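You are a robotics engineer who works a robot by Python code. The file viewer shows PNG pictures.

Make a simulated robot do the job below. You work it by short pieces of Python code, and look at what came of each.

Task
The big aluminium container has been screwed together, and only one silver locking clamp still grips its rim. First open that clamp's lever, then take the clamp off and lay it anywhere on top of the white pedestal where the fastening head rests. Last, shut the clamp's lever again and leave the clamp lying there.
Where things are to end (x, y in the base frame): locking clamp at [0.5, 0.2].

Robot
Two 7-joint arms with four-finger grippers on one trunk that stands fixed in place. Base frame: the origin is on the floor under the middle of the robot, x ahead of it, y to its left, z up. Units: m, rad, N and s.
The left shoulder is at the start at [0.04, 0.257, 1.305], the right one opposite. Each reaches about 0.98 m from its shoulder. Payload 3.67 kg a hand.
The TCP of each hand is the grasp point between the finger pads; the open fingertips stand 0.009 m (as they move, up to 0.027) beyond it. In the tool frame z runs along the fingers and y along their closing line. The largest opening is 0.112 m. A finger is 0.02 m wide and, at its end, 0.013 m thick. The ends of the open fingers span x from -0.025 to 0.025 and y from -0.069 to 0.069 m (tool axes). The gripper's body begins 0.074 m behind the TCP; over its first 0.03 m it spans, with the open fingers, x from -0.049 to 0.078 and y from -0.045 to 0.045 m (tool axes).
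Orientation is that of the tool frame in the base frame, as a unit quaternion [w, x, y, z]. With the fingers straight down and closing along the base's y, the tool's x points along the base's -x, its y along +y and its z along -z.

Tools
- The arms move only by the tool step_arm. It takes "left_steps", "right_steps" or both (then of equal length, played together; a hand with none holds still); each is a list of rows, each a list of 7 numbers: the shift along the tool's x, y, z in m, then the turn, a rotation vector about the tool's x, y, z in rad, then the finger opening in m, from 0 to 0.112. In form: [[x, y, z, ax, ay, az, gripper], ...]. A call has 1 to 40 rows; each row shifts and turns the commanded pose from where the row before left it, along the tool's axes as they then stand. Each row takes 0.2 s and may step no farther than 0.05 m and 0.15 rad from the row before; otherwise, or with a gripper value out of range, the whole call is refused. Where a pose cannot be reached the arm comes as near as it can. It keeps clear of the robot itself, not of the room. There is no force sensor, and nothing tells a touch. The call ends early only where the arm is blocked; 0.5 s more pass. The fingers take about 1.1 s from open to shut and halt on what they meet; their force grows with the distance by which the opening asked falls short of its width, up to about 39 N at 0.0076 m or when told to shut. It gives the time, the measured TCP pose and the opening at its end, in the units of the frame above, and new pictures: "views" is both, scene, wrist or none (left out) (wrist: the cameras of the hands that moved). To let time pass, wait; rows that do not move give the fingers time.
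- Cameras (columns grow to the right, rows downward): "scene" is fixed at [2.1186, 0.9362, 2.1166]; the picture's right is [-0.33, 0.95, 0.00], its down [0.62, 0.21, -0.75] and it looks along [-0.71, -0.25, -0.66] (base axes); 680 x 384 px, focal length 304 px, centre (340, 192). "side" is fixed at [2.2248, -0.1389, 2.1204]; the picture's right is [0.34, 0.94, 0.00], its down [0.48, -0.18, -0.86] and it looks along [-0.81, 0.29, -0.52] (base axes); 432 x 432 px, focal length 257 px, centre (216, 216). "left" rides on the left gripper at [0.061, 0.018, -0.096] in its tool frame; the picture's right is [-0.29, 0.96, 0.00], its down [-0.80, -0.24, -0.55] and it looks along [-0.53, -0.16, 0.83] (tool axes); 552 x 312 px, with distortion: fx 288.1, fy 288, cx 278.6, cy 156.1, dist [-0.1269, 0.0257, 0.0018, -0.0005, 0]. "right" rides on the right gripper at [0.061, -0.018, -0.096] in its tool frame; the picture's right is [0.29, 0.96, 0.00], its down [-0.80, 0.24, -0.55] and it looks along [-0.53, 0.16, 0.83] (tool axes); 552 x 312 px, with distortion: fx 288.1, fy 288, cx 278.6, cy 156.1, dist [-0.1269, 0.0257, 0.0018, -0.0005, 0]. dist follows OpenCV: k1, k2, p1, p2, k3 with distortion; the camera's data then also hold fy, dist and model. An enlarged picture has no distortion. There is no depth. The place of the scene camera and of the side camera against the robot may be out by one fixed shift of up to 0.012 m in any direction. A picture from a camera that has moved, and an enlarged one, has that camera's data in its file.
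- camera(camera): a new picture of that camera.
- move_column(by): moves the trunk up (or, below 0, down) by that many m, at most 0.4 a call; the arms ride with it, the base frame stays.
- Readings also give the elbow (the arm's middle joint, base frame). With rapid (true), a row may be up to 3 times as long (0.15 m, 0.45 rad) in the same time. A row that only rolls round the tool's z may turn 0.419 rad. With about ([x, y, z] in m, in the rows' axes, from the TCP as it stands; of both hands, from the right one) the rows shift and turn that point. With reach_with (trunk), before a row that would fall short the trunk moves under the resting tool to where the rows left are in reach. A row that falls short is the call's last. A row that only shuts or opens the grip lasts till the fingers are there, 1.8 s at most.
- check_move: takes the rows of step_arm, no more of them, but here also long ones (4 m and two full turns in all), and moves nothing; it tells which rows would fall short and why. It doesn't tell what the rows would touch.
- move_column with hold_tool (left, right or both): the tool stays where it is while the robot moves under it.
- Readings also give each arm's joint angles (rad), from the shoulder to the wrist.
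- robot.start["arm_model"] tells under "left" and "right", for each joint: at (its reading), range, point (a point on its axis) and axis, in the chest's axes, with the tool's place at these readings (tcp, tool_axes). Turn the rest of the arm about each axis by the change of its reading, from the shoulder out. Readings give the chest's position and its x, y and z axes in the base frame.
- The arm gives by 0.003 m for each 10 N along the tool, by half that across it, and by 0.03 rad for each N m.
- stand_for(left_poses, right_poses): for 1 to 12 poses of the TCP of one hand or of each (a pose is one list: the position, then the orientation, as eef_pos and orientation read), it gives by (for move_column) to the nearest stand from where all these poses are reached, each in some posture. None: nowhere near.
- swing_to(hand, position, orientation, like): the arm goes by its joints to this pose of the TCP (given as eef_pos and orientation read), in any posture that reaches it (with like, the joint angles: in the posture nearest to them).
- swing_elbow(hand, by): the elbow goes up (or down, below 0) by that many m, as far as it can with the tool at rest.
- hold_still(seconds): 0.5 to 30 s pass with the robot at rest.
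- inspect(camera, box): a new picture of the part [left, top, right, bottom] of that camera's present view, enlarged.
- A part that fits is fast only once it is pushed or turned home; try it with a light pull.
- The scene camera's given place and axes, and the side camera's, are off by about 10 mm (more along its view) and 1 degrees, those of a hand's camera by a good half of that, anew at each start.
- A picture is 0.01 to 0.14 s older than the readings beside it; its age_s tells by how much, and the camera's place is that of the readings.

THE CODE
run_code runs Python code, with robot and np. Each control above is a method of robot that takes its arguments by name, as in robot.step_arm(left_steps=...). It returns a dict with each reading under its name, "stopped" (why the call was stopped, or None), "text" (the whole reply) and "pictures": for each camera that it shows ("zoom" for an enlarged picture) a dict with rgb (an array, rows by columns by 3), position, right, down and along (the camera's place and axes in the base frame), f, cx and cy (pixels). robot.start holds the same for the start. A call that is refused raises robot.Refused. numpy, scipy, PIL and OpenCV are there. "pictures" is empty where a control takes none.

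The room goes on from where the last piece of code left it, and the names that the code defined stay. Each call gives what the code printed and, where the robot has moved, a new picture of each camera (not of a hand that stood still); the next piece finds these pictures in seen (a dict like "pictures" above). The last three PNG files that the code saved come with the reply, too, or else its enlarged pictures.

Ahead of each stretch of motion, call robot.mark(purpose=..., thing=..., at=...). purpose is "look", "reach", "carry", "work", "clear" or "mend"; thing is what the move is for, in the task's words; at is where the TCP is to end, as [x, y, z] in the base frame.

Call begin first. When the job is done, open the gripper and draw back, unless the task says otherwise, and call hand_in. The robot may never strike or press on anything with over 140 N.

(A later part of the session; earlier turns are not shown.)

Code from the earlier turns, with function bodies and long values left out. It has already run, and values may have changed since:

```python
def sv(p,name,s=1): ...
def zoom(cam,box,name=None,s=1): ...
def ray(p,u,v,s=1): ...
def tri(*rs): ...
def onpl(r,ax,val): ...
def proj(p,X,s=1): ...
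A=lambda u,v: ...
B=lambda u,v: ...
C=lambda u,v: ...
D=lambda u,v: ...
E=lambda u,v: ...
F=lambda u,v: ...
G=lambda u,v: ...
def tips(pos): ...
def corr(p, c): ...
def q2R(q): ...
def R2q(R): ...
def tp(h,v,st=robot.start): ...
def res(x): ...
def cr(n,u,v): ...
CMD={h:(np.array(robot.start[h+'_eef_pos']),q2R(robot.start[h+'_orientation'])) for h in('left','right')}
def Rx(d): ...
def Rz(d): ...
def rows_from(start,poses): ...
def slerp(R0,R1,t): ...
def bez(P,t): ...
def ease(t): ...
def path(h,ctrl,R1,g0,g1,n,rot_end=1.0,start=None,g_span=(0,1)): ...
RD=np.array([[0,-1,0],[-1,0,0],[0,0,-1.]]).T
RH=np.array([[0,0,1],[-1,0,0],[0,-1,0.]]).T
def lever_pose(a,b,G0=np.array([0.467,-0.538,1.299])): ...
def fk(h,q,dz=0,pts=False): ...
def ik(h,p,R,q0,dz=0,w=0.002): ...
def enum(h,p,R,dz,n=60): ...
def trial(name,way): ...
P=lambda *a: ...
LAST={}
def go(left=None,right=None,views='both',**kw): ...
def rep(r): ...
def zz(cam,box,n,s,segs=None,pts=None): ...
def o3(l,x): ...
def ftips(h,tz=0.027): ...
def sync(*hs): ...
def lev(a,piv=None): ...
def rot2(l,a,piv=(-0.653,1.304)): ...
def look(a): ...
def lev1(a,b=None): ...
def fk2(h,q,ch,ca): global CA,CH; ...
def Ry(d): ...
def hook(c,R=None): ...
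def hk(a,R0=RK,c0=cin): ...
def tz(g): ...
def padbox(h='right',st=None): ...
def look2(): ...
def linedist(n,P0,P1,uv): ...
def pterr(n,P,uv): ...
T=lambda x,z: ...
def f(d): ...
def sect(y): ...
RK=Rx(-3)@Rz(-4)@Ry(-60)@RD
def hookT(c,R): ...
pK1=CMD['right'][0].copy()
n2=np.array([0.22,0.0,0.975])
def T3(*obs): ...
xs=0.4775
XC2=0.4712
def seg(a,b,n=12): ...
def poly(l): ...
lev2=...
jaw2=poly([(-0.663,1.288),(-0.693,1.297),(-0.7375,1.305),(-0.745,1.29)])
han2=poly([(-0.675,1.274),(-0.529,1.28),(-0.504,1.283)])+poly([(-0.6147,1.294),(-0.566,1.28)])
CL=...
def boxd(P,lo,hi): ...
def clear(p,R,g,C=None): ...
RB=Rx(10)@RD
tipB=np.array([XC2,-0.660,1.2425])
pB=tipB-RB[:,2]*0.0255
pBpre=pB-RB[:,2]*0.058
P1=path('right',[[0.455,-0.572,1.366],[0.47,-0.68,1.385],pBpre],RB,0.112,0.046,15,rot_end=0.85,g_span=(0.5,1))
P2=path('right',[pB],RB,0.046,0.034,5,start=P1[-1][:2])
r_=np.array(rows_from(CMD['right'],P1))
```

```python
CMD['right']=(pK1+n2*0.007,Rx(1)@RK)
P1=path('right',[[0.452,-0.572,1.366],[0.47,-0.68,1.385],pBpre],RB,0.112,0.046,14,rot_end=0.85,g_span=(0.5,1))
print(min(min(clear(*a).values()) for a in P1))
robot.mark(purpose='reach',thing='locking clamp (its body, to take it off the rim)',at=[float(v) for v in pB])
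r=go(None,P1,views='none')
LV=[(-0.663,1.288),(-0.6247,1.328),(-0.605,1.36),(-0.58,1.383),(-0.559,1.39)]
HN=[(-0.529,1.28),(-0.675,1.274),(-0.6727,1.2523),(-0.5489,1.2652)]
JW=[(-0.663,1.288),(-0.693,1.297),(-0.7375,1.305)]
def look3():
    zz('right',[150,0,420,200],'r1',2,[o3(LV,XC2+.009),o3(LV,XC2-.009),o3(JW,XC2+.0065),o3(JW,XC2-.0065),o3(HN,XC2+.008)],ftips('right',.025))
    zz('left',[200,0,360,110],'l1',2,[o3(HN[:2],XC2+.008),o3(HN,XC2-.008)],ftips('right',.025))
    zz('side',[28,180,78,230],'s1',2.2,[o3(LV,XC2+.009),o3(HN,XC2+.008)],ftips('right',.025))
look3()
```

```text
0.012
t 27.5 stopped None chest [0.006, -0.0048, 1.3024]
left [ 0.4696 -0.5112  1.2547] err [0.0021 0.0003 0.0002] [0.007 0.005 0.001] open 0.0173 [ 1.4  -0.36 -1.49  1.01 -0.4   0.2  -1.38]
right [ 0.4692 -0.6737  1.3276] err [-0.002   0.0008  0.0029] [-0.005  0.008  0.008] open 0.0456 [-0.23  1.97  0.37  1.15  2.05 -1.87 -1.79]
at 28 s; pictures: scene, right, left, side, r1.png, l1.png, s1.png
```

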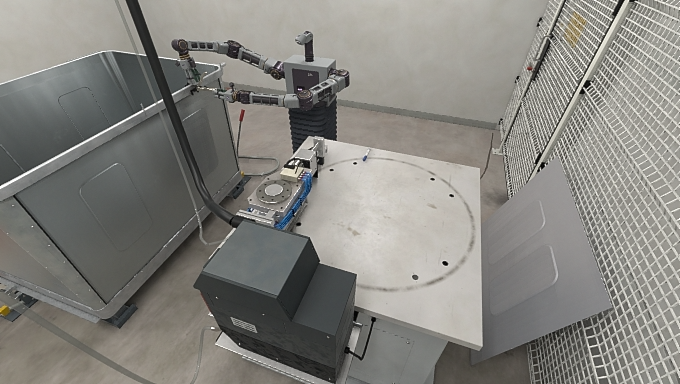

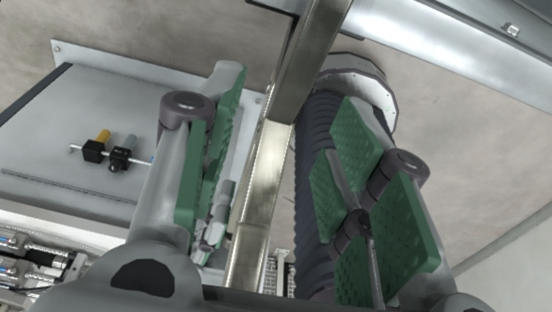

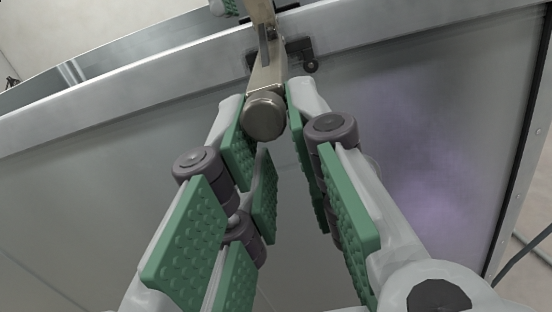

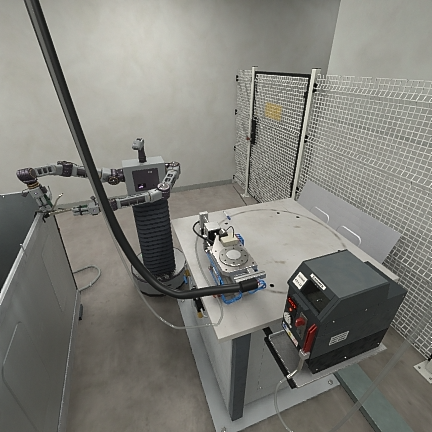

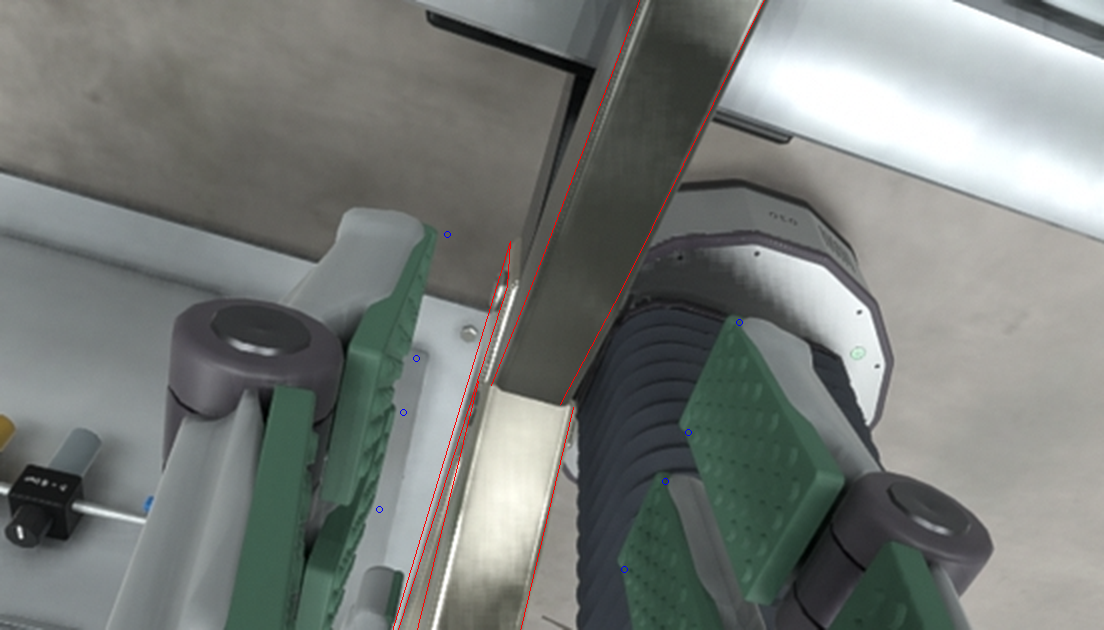

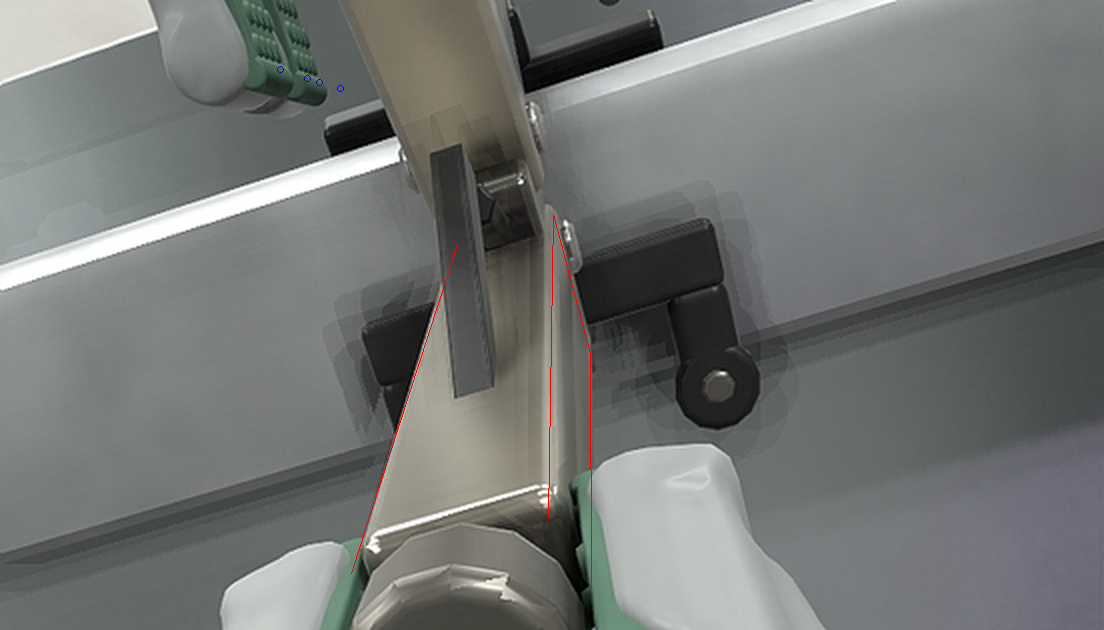

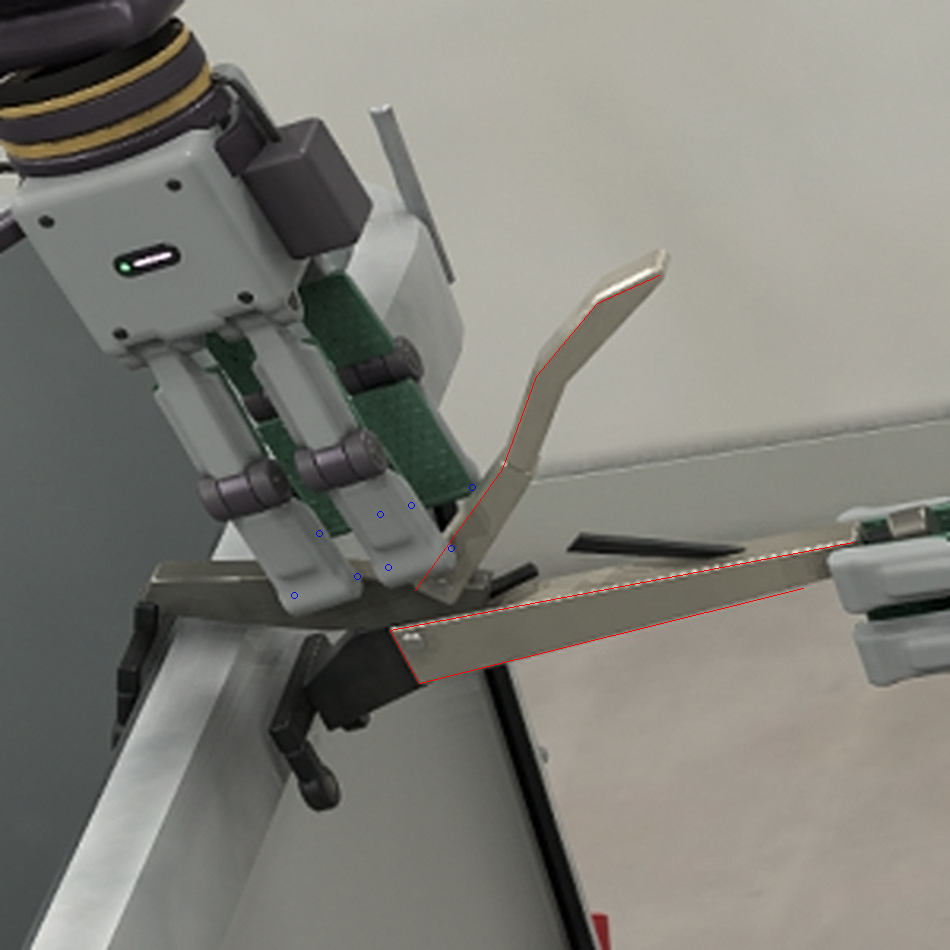

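```python
sync('right')
pB=np.array([0.4707,-0.6640,1.2670])
P2=path('right',[pB-RB[:,2]*0.025,pB],RB,0.046,0.032,6,g_span=(0.3,1))+[(pB,RB,0.0)]
r=go(None,P2,views='none')
look3()
```

```text
t 29.8 stopped None chest [0.0056, -0.0049, 1.3024]
left [ 0.4708 -0.5106  1.2541] err [ 0.0033  0.0009 -0.0004] [0.006 0.006 0.004] open 0.0173 [ 1.4  -0.37 -1.49  1.01 -0.4   0.2  -1.38]
right [ 0.4716 -0.6647  1.2656] err [ 0.0009 -0.0007 -0.0014] [ 0.004 -0.     0.003] open 0.0169 [-0.18  1.85  0.32  1.28  1.98 -1.8  -1.73]
at 30 s; pictures: scene, right, left, side, r1.png, l1.png, s1.png
```

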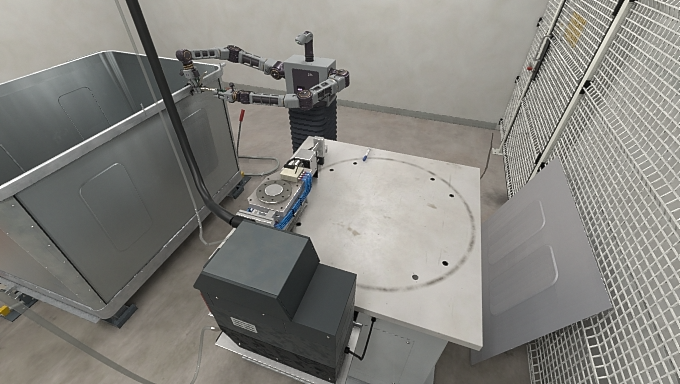

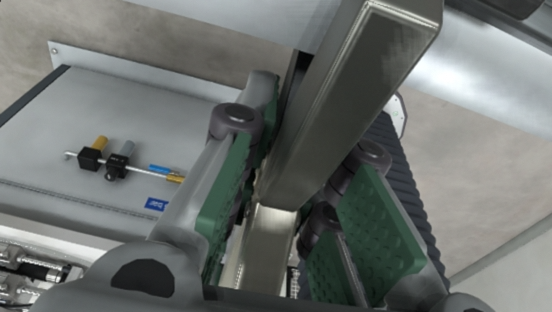

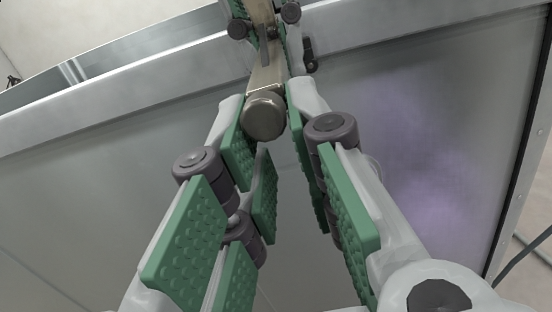

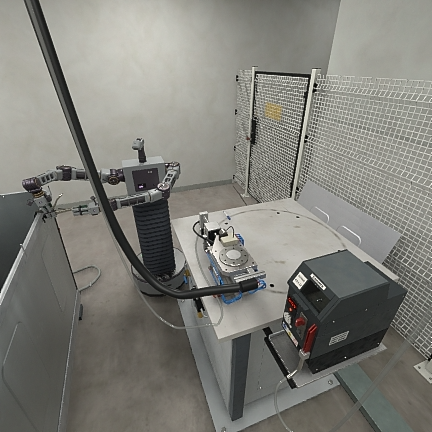

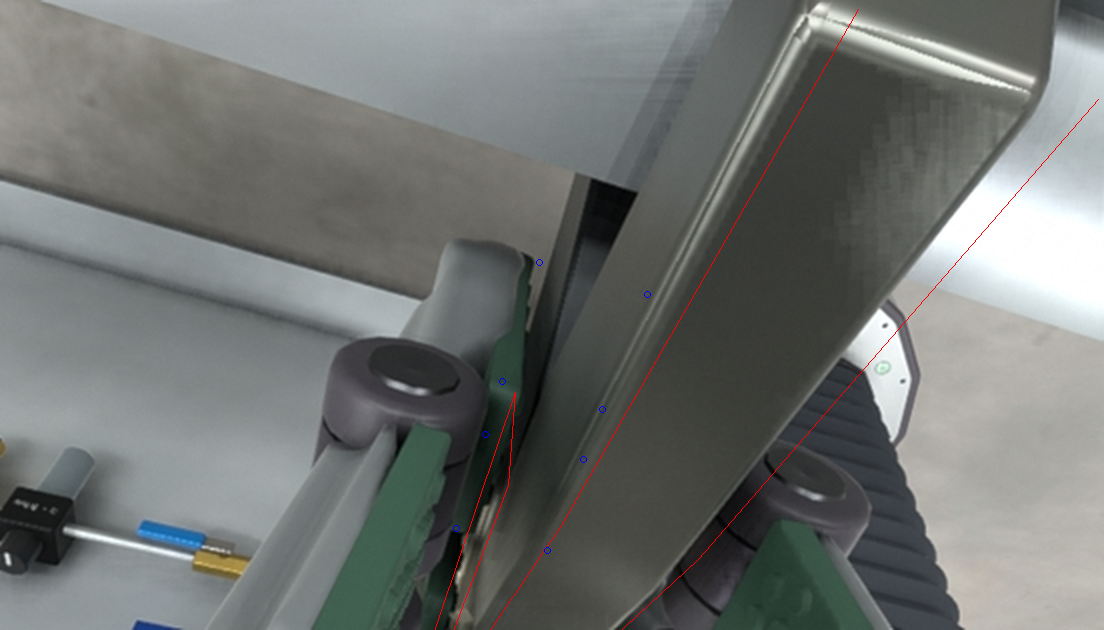

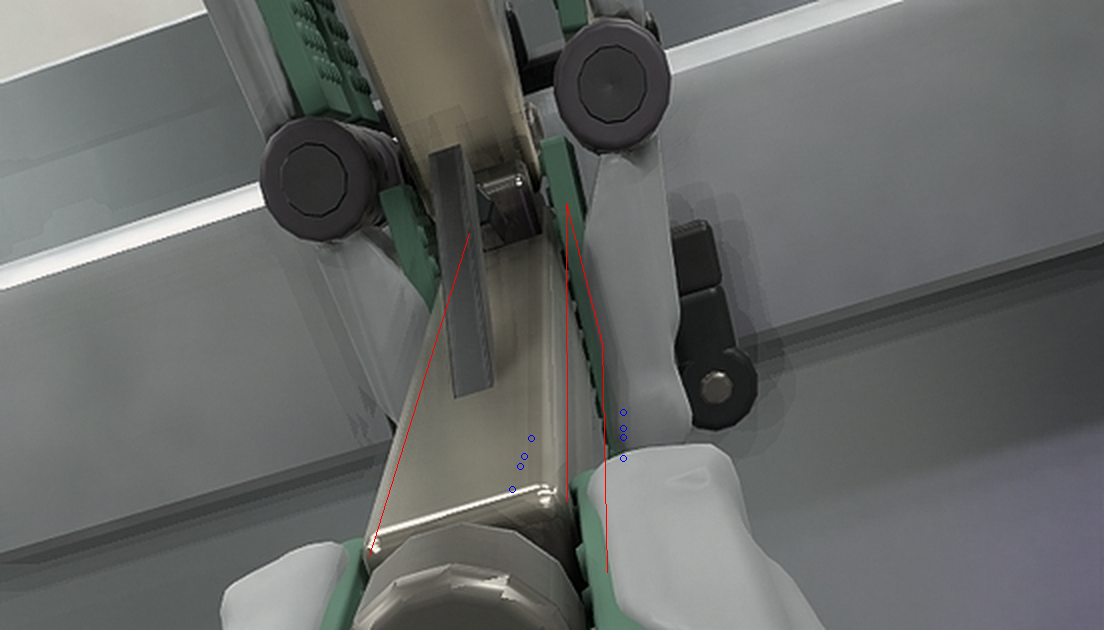

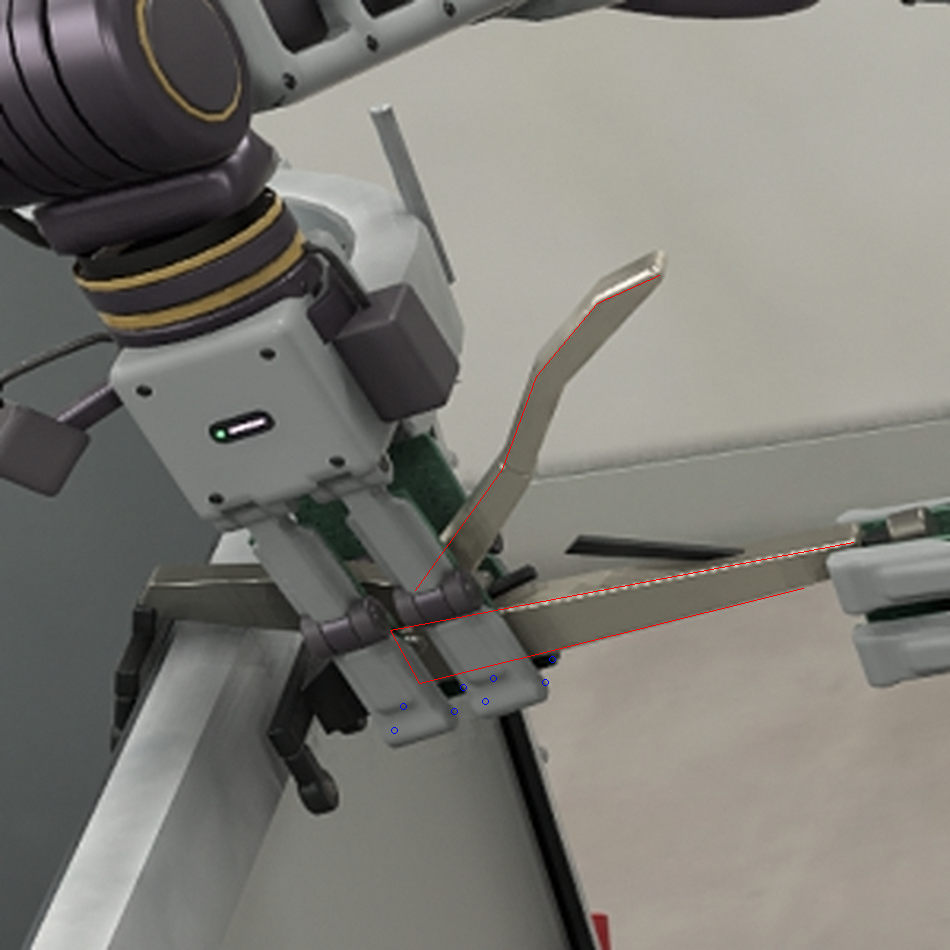

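```python
YAW=75
RP=Rz(YAW)@Rx(-3.6)@RD
pP=np.array([0.568,0.19,1.0314])
Lout=[(*CMD['left'],0.045)]+path('left',[[0.47,-0.36,1.255],[0.72,-0.1,1.36],[0.60,0.3,1.38],[0.55,0.52,1.35]],Rz(90)@RH,0.045,0.06,29)
r_=np.array(rows_from(CMD['left'],Lout));print(np.linalg.norm(r_[:,:3],axis=1).max(),np.linalg.norm(r_[:,3:6],axis=1).max())
print(robot.check_move(left_steps=rows_from(CMD['left'],Lout))['text'])
up=pB+[0,0.003,0.06]
def trial(name,way):
    Rr=[(up,RB,0)]+way
    L=[Lout[i] for i in(4,12,20,29)];L=(L+[L[-1]]*10)[:len(Rr)]
    r=robot.check_move(left_steps=rows_from(CMD['left'],L),right_steps=rows_from(CMD['right'],Rr))
    print(name,r['text'][:260])
for pit in(0,15,30,45):
  for x,z in((0.45,1.25),(0.55,1.2),(0.45,1.15)):
    trial((pit,x,z),[(P(0.47,-0.57,1.32),Ry(-pit*0.5)@slerp(RB,RP,.1),0),(P(x,-0.40,z),Ry(-pit)@slerp(RB,RP,.3),0),(P(x+0.03,-0.15,z-0.04),Ry(-pit)@slerp(RB,RP,.6),0),(pP+[0,-0.05,0.07],RP,0),(pP,RP,0)])
print('cable',T3(('e',262,300),('f',245,375)))
zz('side',[0,0,260,310],'s1',2.2)
```

```text
0.05219265545377666 0.0676906367403927
every row is in reach
(0, 0.45, 1.25) right hand would fall short: row 5, 6 (row 5: joint 1, 2 at its end (1 is at the shoulder); short by 0.221 m and 0.349 rad; another posture of the arm reaches the last pose; with reach_with the robot looks for a place from which the rows are in reach)
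(0, 0.55, 1.2) right hand would fall short: row 5, 6 (row 5: joint 1, 2 at its end (1 is at the shoulder); short by 0.246 m and 0.436 rad; another posture of the arm reaches the last pose; with reach_with the robot looks for a place from which the rows are in reach)
(0, 0.45, 1.15) right hand would fall short: row 5, 6 (row 5: joint 1, 2 at its end (1 is at the shoulder); short by 0.218 m and 0.367 rad; another posture of the arm reaches the last pose; with reach_with the robot looks for a place from which the rows are in reach)
(15, 0.45, 1.25) right hand would fall short: row 5, 6 (row 5: joint 1, 2 at its end (1 is at the shoulder); short by 0.204 m and 0.349 rad; another posture of the arm reaches the last pose; with reach_with the robot looks for a place from which the rows are in reach)
(15, 0.55, 1.2) right hand would fall short: row 5, 6 (row 5: joint 1, 2 at its end (1 is at the shoulder); short by 0.218 m and 0.401 rad; another posture of the arm reaches the last pose; with reach_with the robot looks for a place from which the rows are in reach)
(15, 0.45, 1.15) every row is in reach
(30, 0.45, 1.25) every row is in reach
(30, 0.55, 1.2) right hand would fall short: row 5, 6 (row 5: joint 1, 2 at its end (1 is at the shoulder); short by 0.199 m and 0.471 rad; another posture of the arm reaches the last pose; with reach_with the robot looks for a place from which the rows are in reach)
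(30, 0.45, 1.15) every row is in reach
(45, 0.45, 1.25) right hand would fall short: row 4 (row 4: joint 4 at its end (1 is at the shoulder); short by 0.181 m and 0.279 rad; another posture of the arm reaches the last pose; with reach_with the robot looks for a place from which the rows are in reach)
(45, 0.55, 1.2) every row is in reach
(45, 0.45, 1.15) right hand would fall short: row 4, 5 (row 4: joint 4 at its end (1 is at the shoulder); short by 0.231 m and 0.367 rad; another posture of the arm reaches the last pose; with reach_with the robot looks for a place from which the rows are in reach)
cable (array([0.8023, 0.2127, 1.1194]), array([0.0239, 0.0239]))
at 30 s; pictures: scene, side, s1.png
```

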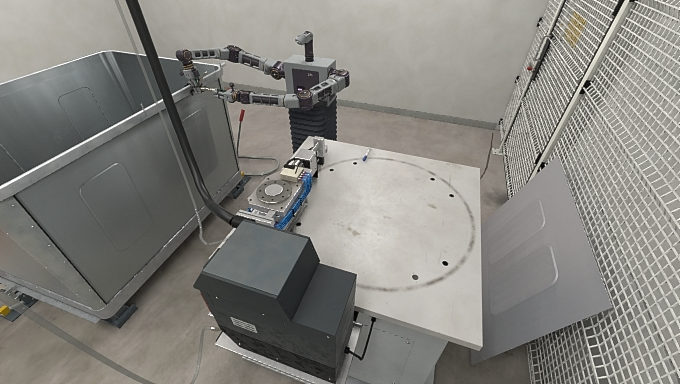

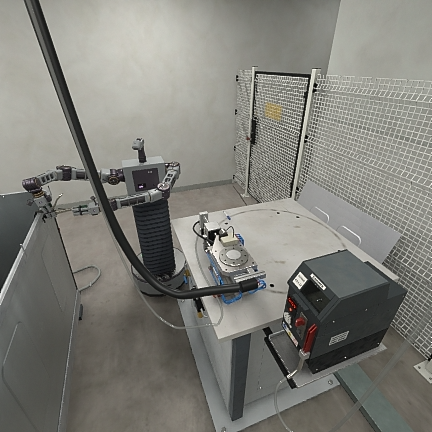

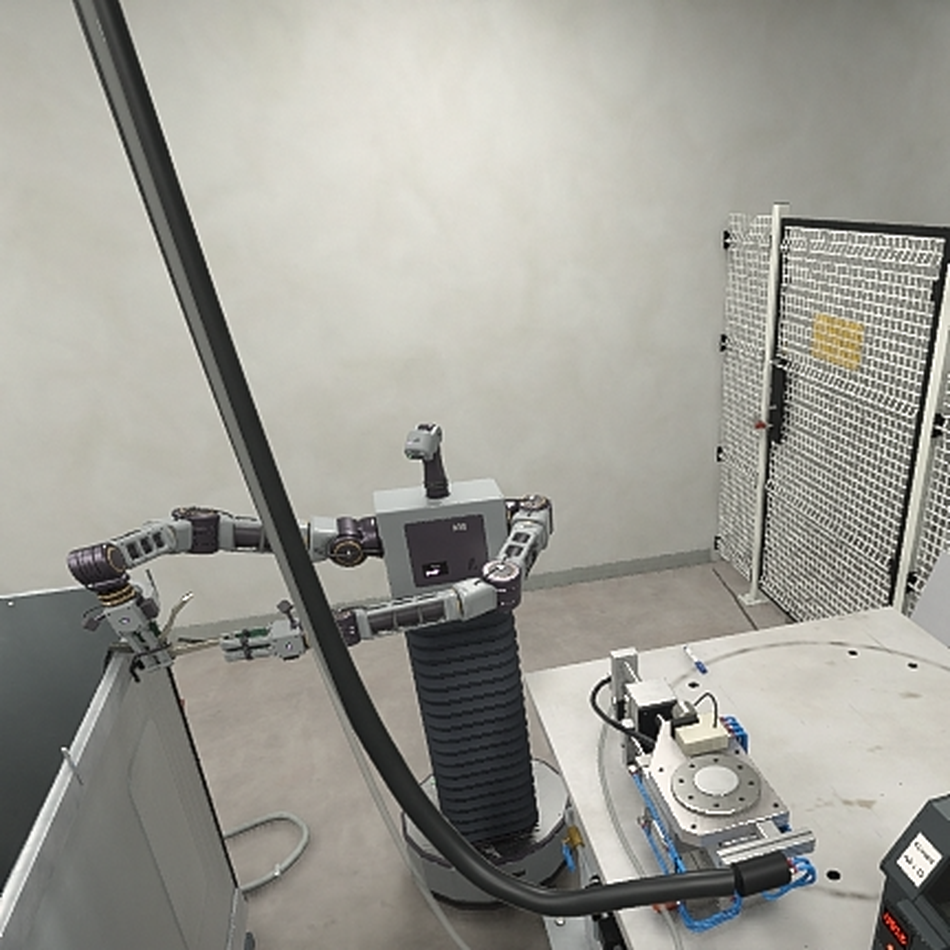

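```python
pG=np.array(LAST['right_eef_pos']);RG=q2R(LAST['right_orientation'])
XG=pG[0]
body={'foot+':[XG+.026,-0.7035,1.222],'foot-':[XG-.026,-0.7035,1.222],'in+':[XG+.031,-0.759,1.248],'in-':[XG-.031,-0.759,1.248],'knob':[XG,-0.503,1.268],'tip':[XG,-0.559,1.39]}
BT={k:RG.T@(np.array(v)-pG) for k,v in body.items()}
def swing_preview(q0,q1,n=12):
    p0,p1=fk('right',q0)[0],fk('right',q1)[0];u=(p1-p0)/np.linalg.norm(p1-p0)
    for t in np.linspace(0,1,n+1):
        q=q0+(q1-q0)*t;p,R,J=fk('right',q,pts=True)
        print(round(t,2),p.round(3),'dev',round(np.linalg.norm(np.cross(p-p0,u)),3),'tilt',round(np.degrees(np.arccos(-R[2,2])),0),'elb',J[3].round(2),'in',(p+R@BT['in+']).round(2),'knob',(p+R@BT['knob']).round(2))
qn=np.array(LAST['right_joint angles'])
pS=np.array([0.475,-0.56,1.325]);RS=slerp(RB,RP,0.1)
q0=qn
for p in (up,pS): q0,e,er=ik('right',p,RS,q0)
print(q0,e)
pPre=pP+[0,-0.02,0.065]
for like in([1.15,-0.2,-1.1,1.1,0.9,-1.85,-1.8],[1.5,-0.13,-1.55,1.1,1.5,-1.55,-1.7]):
    q1,e,er=ik('right',pPre,RP,np.array(like));print(q1,e);swing_preview(q0,q1)
```

```text
[-0.157   1.9342  0.3952  1.4697  2.0748 -1.8151 -1.6203] 9.585115382637009e-06
[ 1.2204 -0.195  -1.0503  1.1241  0.9096 -1.8925 -1.7784] 1.0140812954568821e-06
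0.0 [ 0.475 -0.56   1.325] dev 0.0 tilt 9.0 elb [ 0.09 -0.58  1.44] in [ 0.52 -0.65  1.31] knob [ 0.45 -0.4   1.32]
0.08 [ 0.459 -0.61   1.266] dev 0.072 tilt 14.0 elb [ 0.07 -0.6   1.38] in [ 0.49 -0.7   1.24] knob [ 0.45 -0.45  1.28]
0.17 [ 0.452 -0.63   1.194] dev 0.147 tilt 19.0 elb [ 0.07 -0.61  1.32] in [ 0.48 -0.72  1.16] knob [ 0.45 -0.47  1.22]
0.25 [ 0.459 -0.62   1.119] dev 0.216 tilt 24.0 elb [ 0.08 -0.6   1.25] in [ 0.49 -0.71  1.08] knob [ 0.46 -0.46  1.16]
0.33 [ 0.479 -0.58   1.049] dev 0.269 tilt 28.0 elb [ 0.11 -0.59  1.2 ] in [ 0.51 -0.66  1.  ] knob [ 0.48 -0.43  1.1 ]
0.42 [ 0.509 -0.515  0.994] dev 0.303 tilt 32.0 elb [ 0.14 -0.56  1.15] in [ 0.55 -0.59  0.94] knob [ 0.49 -0.37  1.06]
0.5 [ 0.543 -0.43   0.958] dev 0.314 tilt 34.0 elb [ 0.19 -0.52  1.12] in [ 0.59 -0.5   0.9 ] knob [ 0.51 -0.29  1.02]
0.58 [ 0.575 -0.331  0.943] dev 0.302 tilt 34.0 elb [ 0.23 -0.47  1.1 ] in [ 0.63 -0.39  0.89] knob [ 0.52 -0.19  1.01]
0.67 [ 0.6   -0.225  0.949] dev 0.268 tilt 32.0 elb [ 0.28 -0.41  1.1 ] in [ 0.67 -0.28  0.9 ] knob [ 0.52 -0.1   1.01]
0.75 [ 0.613 -0.118  0.972] dev 0.218 tilt 26.0 elb [ 0.32 -0.35  1.11] in [ 0.7  -0.16  0.93] knob [ 0.51 -0.01  1.02]
0.83 [ 0.612 -0.014  1.007] dev 0.153 tilt 19.0 elb [ 0.35 -0.29  1.13] in [ 0.7  -0.04  0.98] knob [0.48 0.08 1.03]
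0.92 [0.597 0.082 1.05 ] dev 0.08 tilt 9.0 elb [ 0.36 -0.22  1.16] in [0.7  0.07 1.04] knob [0.45 0.15 1.05]
1.0 [0.568 0.17  1.096] dev 0.0 tilt 4.0 elb [ 0.36 -0.16  1.2 ] in [0.67 0.17 1.1 ] knob [0.42 0.21 1.06]
[ 1.5691 -0.0955 -1.5358  1.1241  1.4915 -1.5962 -1.6622] 1.5263147546028808e-06
0.0 [ 0.475 -0.56   1.325] dev 0.0 tilt 9.0 elb [ 0.09 -0.58  1.44] in [ 0.52 -0.65  1.31] knob [ 0.45 -0.4   1.32]
0.08 [ 0.461 -0.604  1.267] dev 0.069 tilt 16.0 elb [ 0.07 -0.6   1.38] in [ 0.5  -0.69  1.24] knob [ 0.46 -0.44  1.29]
0.17 [ 0.461 -0.615  1.198] dev 0.138 tilt 23.0 elb [ 0.07 -0.61  1.32] in [ 0.49 -0.7   1.16] knob [ 0.46 -0.46  1.24]
0.25 [ 0.477 -0.593  1.128] dev 0.198 tilt 30.0 elb [ 0.09 -0.6   1.26] in [ 0.51 -0.68  1.08] knob [ 0.48 -0.44  1.19]
0.33 [ 0.506 -0.541  1.068] dev 0.24 tilt 36.0 elb [ 0.12 -0.59  1.21] in [ 0.54 -0.62  1.01] knob [ 0.5  -0.4   1.14]
0.42 [ 0.542 -0.463  1.026] dev 0.26 tilt 40.0 elb [ 0.16 -0.56  1.17] in [ 0.58 -0.53  0.96] knob [ 0.53 -0.32  1.11]
0.5 [ 0.578 -0.367  1.004] dev 0.257 tilt 42.0 elb [ 0.21 -0.52  1.15] in [ 0.63 -0.43  0.94] knob [ 0.54 -0.24  1.09]
0.58 [ 0.605 -0.261  1.002] dev 0.233 tilt 42.0 elb [ 0.26 -0.48  1.14] in [ 0.66 -0.31  0.94] knob [ 0.55 -0.14  1.09]
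0.67 [ 0.619 -0.153  1.015] dev 0.194 tilt 38.0 elb [ 0.31 -0.43  1.15] in [ 0.69 -0.2   0.96] knob [ 0.53 -0.04  1.09]
0.75 [ 0.618 -0.052  1.036] dev 0.144 tilt 32.0 elb [ 0.35 -0.37  1.18] in [ 0.7  -0.09  0.99] knob [0.51 0.05 1.1 ]
0.83 [0.606 0.037 1.058] dev 0.092 tilt 23.0 elb [ 0.38 -0.31  1.22] in [0.7  0.02 1.03] knob [0.47 0.12 1.09]
0.92 [0.587 0.112 1.079] dev 0.042 tilt 11.0 elb [ 0.39 -0.25  1.26] in [0.69 0.1  1.06] knob [0.44 0.18 1.08]
1.0 [0.568 0.17  1.096] dev 0.0 tilt 4.0 elb [ 0.39 -0.19  1.31] in [0.67 0.17 1.1 ] knob [0.42 0.21 1.06]
at 30 s; pictures: none, as the robot has not moved
```

```python
from scipy.interpolate import PchipInterpolator
def carry(xm,zm,pit,ym=-0.47):
    W=np.array([[0,*pB,0,0,10],[4,pB[0],pB[1]+0.004,1.322,0,0,10],[8,0.468,-0.595,1.33,4,pit*0.2,8],[15,xm,ym,zm,20,pit,3],[22,xm+0.04,-0.25,1.13,42,pit*0.7,0],[28,0.545,-0.0,1.11,64,pit*0.15,-2.5],[34,pP[0],pP[1],pP[2]+0.045,YAW,0,-3.6]])
    f=PchipInterpolator(W[:,0],W[:,1:]);out=[]
    for t in range(1,35):
        v=f(t);out.append((v[:3],Ry(-v[4])@Rz(v[3])@Rx(v[5])@RD,0.0))
    return out
Lout=[(*CMD['left'],0.045)]+path('left',[[0.47,-0.30,1.255],[0.70,-0.12,1.36],[0.62,0.28,1.38],[0.55,0.50,1.35]],Rz(90)@RH,0.045,0.06,30)
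Lout+=[Lout[-1]]*4
r_=np.array(rows_from(CMD['left'],Lout));print(np.linalg.norm(r_[:,:3],axis=1).max())
for pit in(0,10,20,30):
  for xm,zm in((0.40,1.17),(0.44,1.17),(0.47,1.17),(0.44,1.22)):
    Rr=[(*CMD['right'],0.0)]+carry(xm,zm,pit)
    r_=np.array(rows_from(CMD['right'],Rr))
    r=robot.check_move(left_steps=rows_from(CMD['left'],Lout),right_steps=rows_from(CMD['right'],Rr))
    print(pit,xm,zm,np.linalg.norm(r_[:,:3],axis=1).max().round(3),np.linalg.norm(r_[:,3:6],axis=1).max().round(3),r['text'][:150])
```

```text
0.04722370572028953
0 0.4 1.17 0.05 0.072 right hand would fall short: row 28, 29, 30, 31, 32, 33, 34, 35 (row 28: joint 1, 2 at its end (1 is at the shoulder); short by 0.044 m and 0.052 rad;
0 0.44 1.17 0.046 0.072 right hand would fall short: row 28, 29, 30, 31, 32, 33, 34, 35 (row 28: joint 1, 2 at its end (1 is at the shoulder); short by 0.046 m and 0.07 rad; 
0 0.47 1.17 0.045 0.072 right hand would fall short: row 27, 28, 29, 30, 31, 32, 33, 34, 35 (row 27: joint 1, 2 at its end (1 is at the shoulder); short by 0.007 m and 0.017 
0 0.44 1.22 0.046 0.072 right hand would fall short: row 28, 29, 30, 31, 32, 33, 34, 35 (row 28: joint 1, 2 at its end (1 is at the shoulder); short by 0.046 m and 0.07 rad; 
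10 0.4 1.17 0.05 0.073 right hand would fall short: row 28, 29, 30, 31, 32, 33, 34, 35 (row 28: joint 1, 2 at its end (1 is at the shoulder); short by 0.039 m and 0.052 rad;
10 0.44 1.17 0.046 0.073 right hand would fall short: row 28, 29, 30, 31, 32, 33, 34, 35 (row 28: joint 1, 2 at its end (1 is at the shoulder); short by 0.041 m and 0.052 rad;
10 0.47 1.17 0.045 0.073 right hand would fall short: row 28, 29, 30, 31, 32, 33, 34, 35 (row 28: joint 1, 2 at its end (1 is at the shoulder); short by 0.044 m and 0.07 rad; 
10 0.44 1.22 0.046 0.073 right hand would fall short: row 28, 29, 30, 31, 32, 33, 34, 35 (row 28: joint 1, 2 at its end (1 is at the shoulder); short by 0.041 m and 0.052 rad;
20 0.4 1.17 0.05 0.079 right hand would fall short: row 28, 29, 30, 31, 32, 33, 34, 35 (row 28: joint 1, 2 at its end (1 is at the shoulder); short by 0.035 m and 0.052 rad;
20 0.44 1.17 0.046 0.079 right hand would fall short: row 28, 29, 30, 31, 32, 33, 34, 35 (row 28: joint 1, 2 at its end (1 is at the shoulder); short by 0.036 m and 0.052 rad;
20 0.47 1.17 0.045 0.079 every row is in reach
20 0.44 1.22 0.046 0.079 right hand would fall short: row 28, 29, 30, 31, 32, 33, 34, 35 (row 28: joint 1, 2 at its end (1 is at the shoulder); short by 0.036 m and 0.052 rad;
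30 0.4 1.17 0.05 0.094 right hand would fall short: row 28, 29, 30, 31, 32, 33, 34, 35 (row 28: joint 1, 2 at its end (1 is at the shoulder); short by 0.031 m and 0.052 rad;
30 0.44 1.17 0.046 0.094 every row is in reach
30 0.47 1.17 0.045 0.094 every row is in reach
30 0.44 1.22 0.046 0.094 every row is in reach
at 30 s; pictures: scene, side
```

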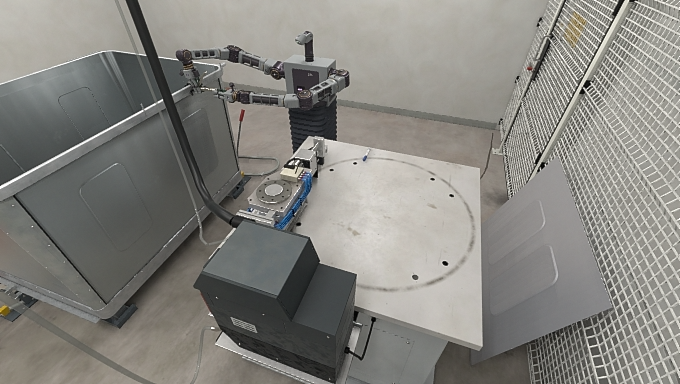

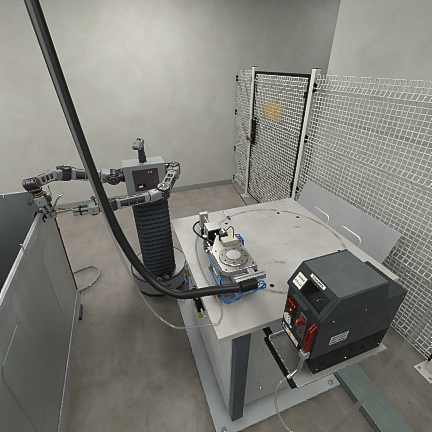

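```python
for pit in(27,32):
  for xm,zm in((0.46,1.19),(0.48,1.19),(0.50,1.19),(0.48,1.22),(0.48,1.16)):
    Rr=[(*CMD['right'],0.0)]+carry(xm,zm,pit)
    r=robot.check_move(left_steps=rows_from(CMD['left'],Lout),right_steps=rows_from(CMD['right'],Rr))
    print(pit,xm,zm,r['text'][:60])
Rr=[(*CMD['right'],0.0)]+carry(0.48,1.19,30)
for i,((pl,Rl,g),(p,R,_)) in enumerate(zip(Lout,Rr)):
    C=np.array([p+R@v for v in BT.values()])
    print(i,pl.round(2),p.round(3),min(clear(pl,Rl,g,C).values()),'inner',C[2:4,1].min().round(3),C[2:4,2].min().round(3),'lowest',C[:,2].min().round(3))
```

```text
27 0.46 1.19 every row is in reach
27 0.48 1.19 every row is in reach
27 0.5 1.19 right hand would fall short: row 28, 29, 30, 31, 32, 33, 34,
27 0.48 1.22 every row is in reach
27 0.48 1.16 every row is in reach
32 0.46 1.19 every row is in reach
32 0.48 1.19 every row is in reach
32 0.5 1.19 every row is in reach
32 0.48 1.22 every row is in reach
32 0.48 1.16 every row is in reach
0 [ 0.47 -0.51  1.25] [ 0.471 -0.664  1.267] 0.019 inner -0.758 1.25 lowest 1.224
1 [ 0.47 -0.5   1.25] [ 0.471 -0.664  1.286] 0.021 inner -0.758 1.269 lowest 1.243
2 [ 0.47 -0.48  1.26] [ 0.471 -0.663  1.303] 0.031 inner -0.757 1.285 lowest 1.259
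3 [ 0.47 -0.46  1.26] [ 0.471 -0.662  1.315] 0.039 inner -0.756 1.298 lowest 1.272
4 [ 0.48 -0.44  1.26] [ 0.471 -0.66   1.322] 0.051 inner -0.754 1.305 lowest 1.279
5 [ 0.48 -0.41  1.26] [ 0.47  -0.652  1.325] 0.06 inner -0.747 1.308 lowest 1.282
6 [ 0.49 -0.38  1.27] [ 0.469 -0.635  1.328] 0.063 inner -0.73 1.311 lowest 1.284
7 [ 0.5  -0.36  1.27] [ 0.468 -0.614  1.329] 0.066 inner -0.71 1.313 lowest 1.285
8 [ 0.52 -0.32  1.28] [ 0.468 -0.595  1.33 ] 0.077 inner -0.692 1.314 lowest 1.286
9 [ 0.53 -0.29  1.28] [ 0.468 -0.578  1.324] 0.096 inner -0.676 1.308 lowest 1.279
10 [ 0.54 -0.26  1.29] [ 0.469 -0.562  1.307] 0.121 inner -0.661 1.292 lowest 1.263
11 [ 0.55 -0.22  1.3 ] [ 0.471 -0.546  1.284] 0.148 inner -0.645 1.269 lowest 1.239
12 [ 0.57 -0.18  1.31] [ 0.473 -0.529  1.257] 0.182 inner -0.629 1.245 lowest 1.214
13 [ 0.58 -0.14  1.32] [ 0.475 -0.511  1.23 ] 0.223 inner -0.611 1.22 lowest 1.188
14 [ 0.59 -0.1   1.32] [ 0.477 -0.492  1.207] 0.266 inner -0.592 1.2 lowest 1.167
15 [ 0.6  -0.05  1.33] [ 0.48 -0.47  1.19] 0.305 inner -0.571 1.187 lowest 1.147
16 [ 0.61 -0.    1.34] [ 0.484 -0.445  1.178] 0.339 inner -0.546 1.178 lowest 1.131
17 [0.61 0.04 1.34] [ 0.489 -0.418  1.168] 0.37 inner -0.518 1.171 lowest 1.116
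18 [0.61 0.09 1.35] [ 0.495 -0.388  1.158] 0.395 inner -0.487 1.164 lowest 1.103
19 [0.61 0.14 1.35] [ 0.501 -0.355  1.149] 0.412 inner -0.453 1.158 lowest 1.091
20 [0.61 0.18 1.36] [ 0.508 -0.321  1.142] 0.425 inner -0.417 1.152 lowest 1.082
21 [0.61 0.23 1.36] [ 0.515 -0.286  1.135] 0.433 inner -0.38 1.148 lowest 1.074
22 [0.6  0.27 1.36] [ 0.52 -0.25  1.13] 0.438 inner -0.342 1.144 lowest 1.067
23 [0.6  0.31 1.36] [ 0.525 -0.212  1.126] 0.44 inner -0.301 1.141 lowest 1.063
24 [0.59 0.35 1.36] [ 0.529 -0.169  1.122] 0.435 inner -0.255 1.138 lowest 1.062
25 [0.58 0.38 1.36] [ 0.533 -0.125  1.12 ] 0.425 inner -0.207 1.134 lowest 1.063
26 [0.58 0.41 1.36] [ 0.537 -0.081  1.117] 0.412 inner -0.159 1.129 lowest 1.065
27 [0.57 0.44 1.36] [ 0.541 -0.039  1.114] 0.398 inner -0.112 1.124 lowest 1.066
28 [0.56 0.46 1.35] [0.545 0.    1.11 ] 0.384 inner -0.07 1.119 lowest 1.066
29 [0.56 0.48 1.35] [0.549 0.035 1.106] 0.37 inner -0.032 1.114 lowest 1.063
30 [0.55 0.5  1.35] [0.553 0.069 1.101] 0.354 inner 0.005 1.108 lowest 1.06
31 [0.55 0.5  1.35] [0.557 0.102 1.095] 0.329 inner 0.041 1.102 lowest 1.056
32 [0.55 0.5  1.35] [0.561 0.133 1.089] 0.305 inner 0.074 1.095 lowest 1.052
33 [0.55 0.5  1.35] [0.564 0.162 1.083] 0.283 inner 0.106 1.089 lowest 1.046
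34 [0.55 0.5  1.35] [0.568 0.19  1.076] 0.264 inner 0.135 1.082 lowest 1.04
at 30 s; pictures: scene, side
```

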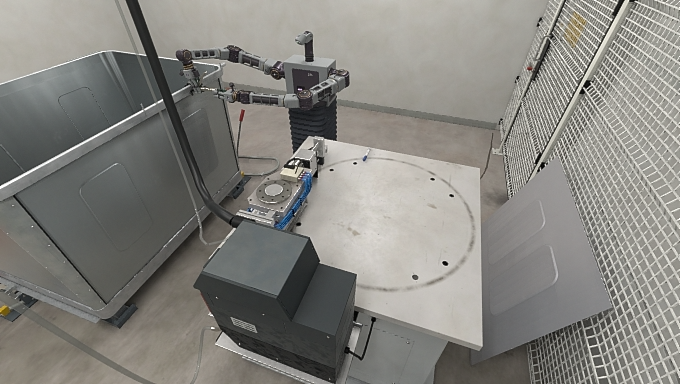

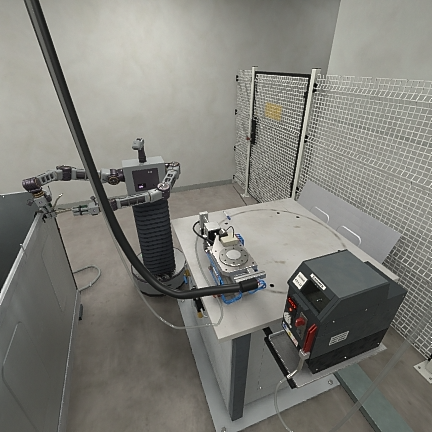

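```python
Rr=[(*CMD['right'],0.0)]+carry(0.475,1.19,31)
robot.mark(purpose='carry',thing='locking clamp: off the rim and onto the white pedestal',at=[float(v) for v in pP])
Rl=[Rr[0]]+path('right',[Rr[4][0]],RB,0,0,5)
Ll=[Lout[0]]+[Lout[i] for i in(1,2,3,4,5)]
r=go(Ll,Rl,views='none')
def btp(): return [tp('right',v,LAST) for v in BT.values()]
zz('scene',[180,62,230,104],'s2',1.6,None,btp())
zz('side',[28,175,83,230],'s1',2.2,None,btp())
```

```text
t 32.4 stopped None chest [0.0053, -0.0053, 1.302]
left [ 0.4852 -0.4085  1.2603] err [ 0.0003  0.0023 -0.0023] [ 0.005  0.007 -0.001] open 0.0497 [ 1.52 -0.04 -1.62  1.49 -0.34 -0.15 -1.27]
right [ 0.4715 -0.6607  1.3205] err [ 0.0008 -0.0007 -0.0015] [-0.    -0.002  0.001] open 0.0169 [-0.2   1.94  0.37  1.21  2.04 -1.86 -1.74]
at 32 s; pictures: scene, right, left, side, s2.png, s1.png
```

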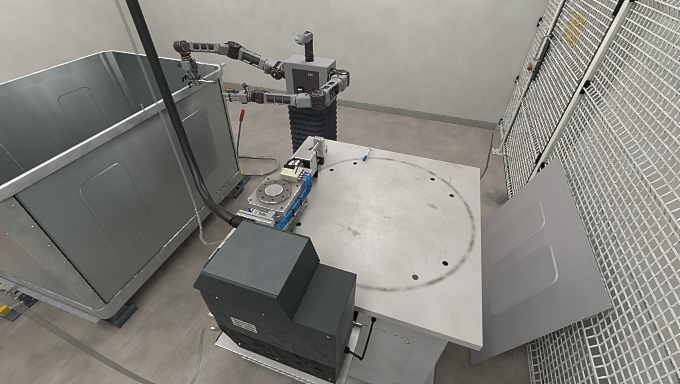

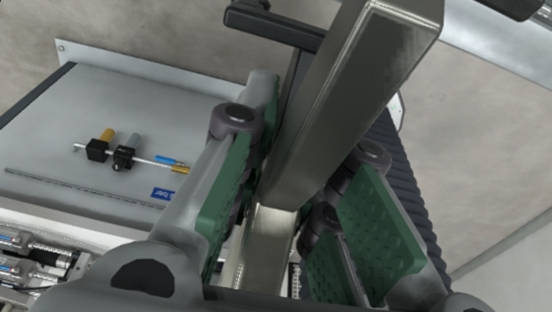

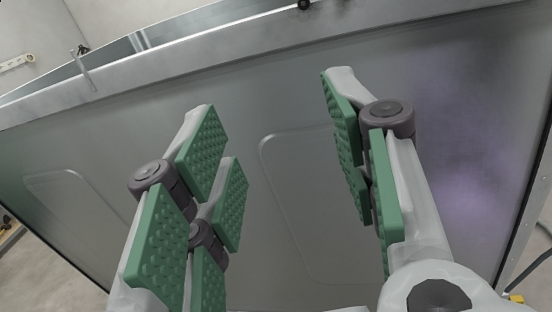

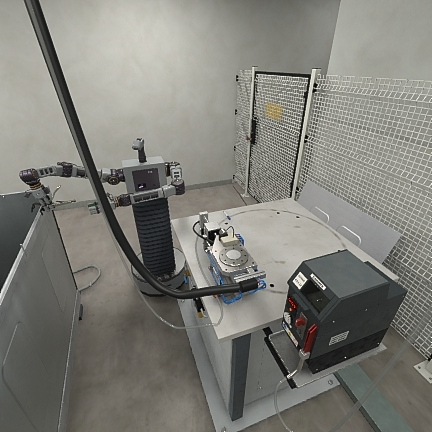

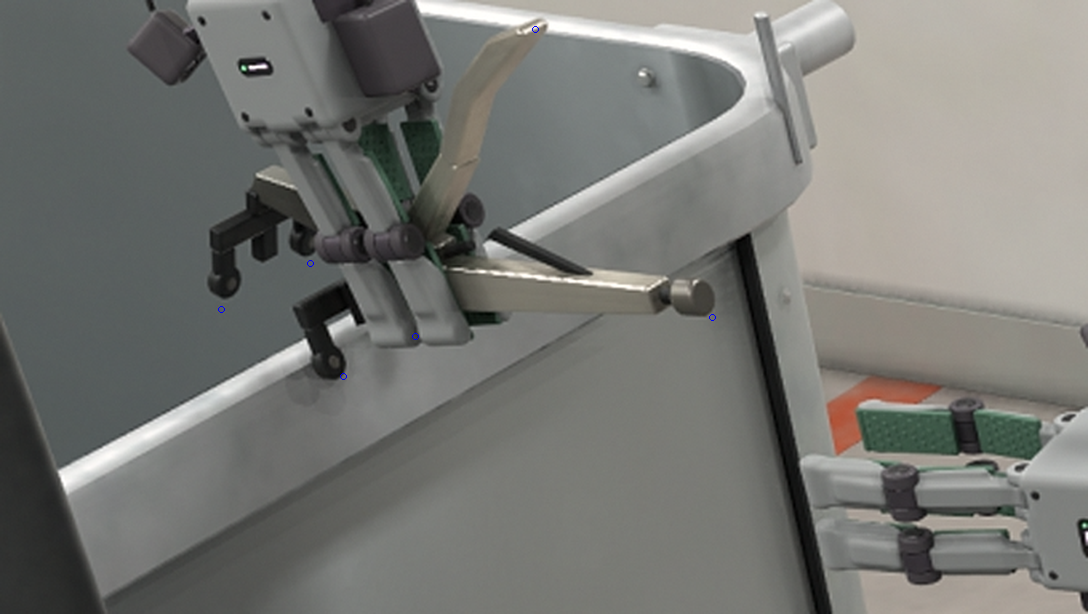

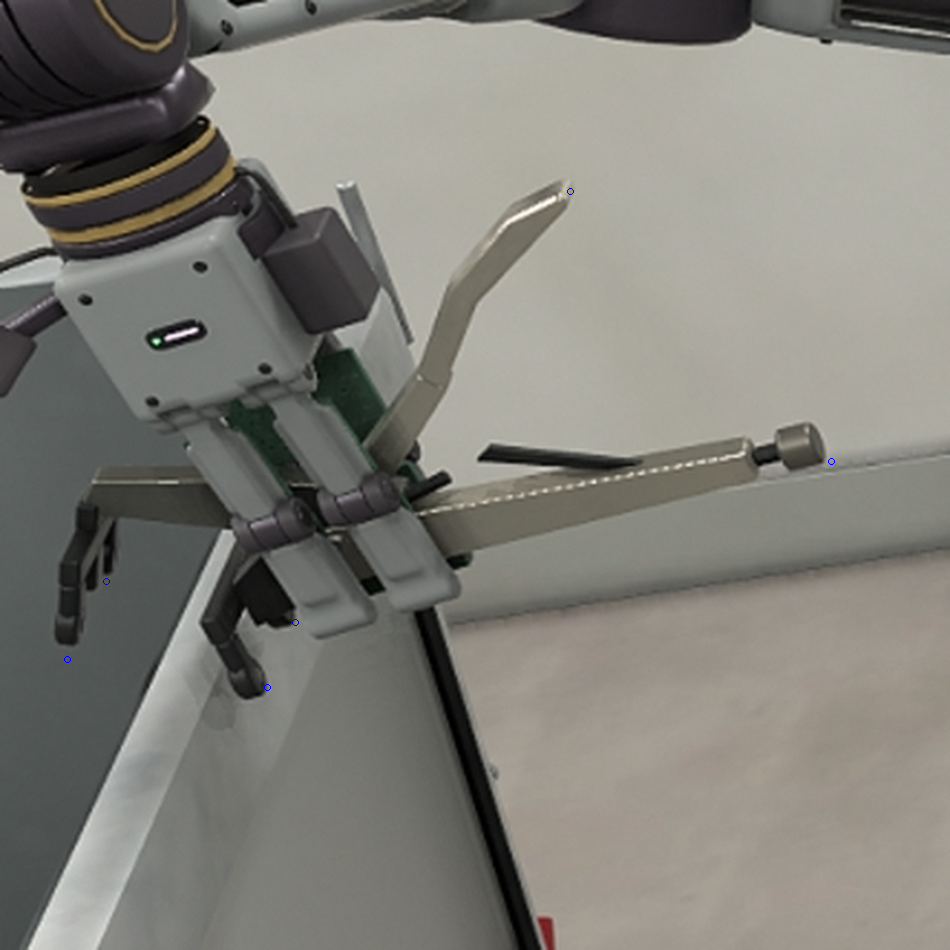

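```python
R2=Rr[5:];L2=Lout[6:];L2=L2+[L2[-1]]*(len(R2)-len(L2))
ck=robot.check_move(left_steps=rows_from(CMD['left'],L2),right_steps=rows_from(CMD['right'],R2))['text'];print(ck)
if ck.startswith('every row'):
    r=go(L2,R2,views='none')
    zz('scene',[285,105,365,175],'s2',1.6,None,btp())
    zz('side',[165,170,235,240],'s1',2.2,None,btp())
```

```text
every row is in reach
t 40.4 stopped None chest [0.0044, 0.0041, 1.3062]
left [0.5497 0.5009 1.3524] err [-0.0003  0.0009  0.0024] [-0.    -0.     0.003] open 0.0607 [ 2.04  1.97 -1.81  2.28  0.64 -0.42 -2.26]
right [0.5755 0.1925 1.0745] err [ 0.0075  0.0025 -0.0019] [ 0.002 -0.004  0.001] open 0.0164 [ 1.38 -0.18 -1.33  1.05  1.2  -1.7  -1.71]
at 40 s; pictures: scene, right, left, side, s2.png, s1.png
```

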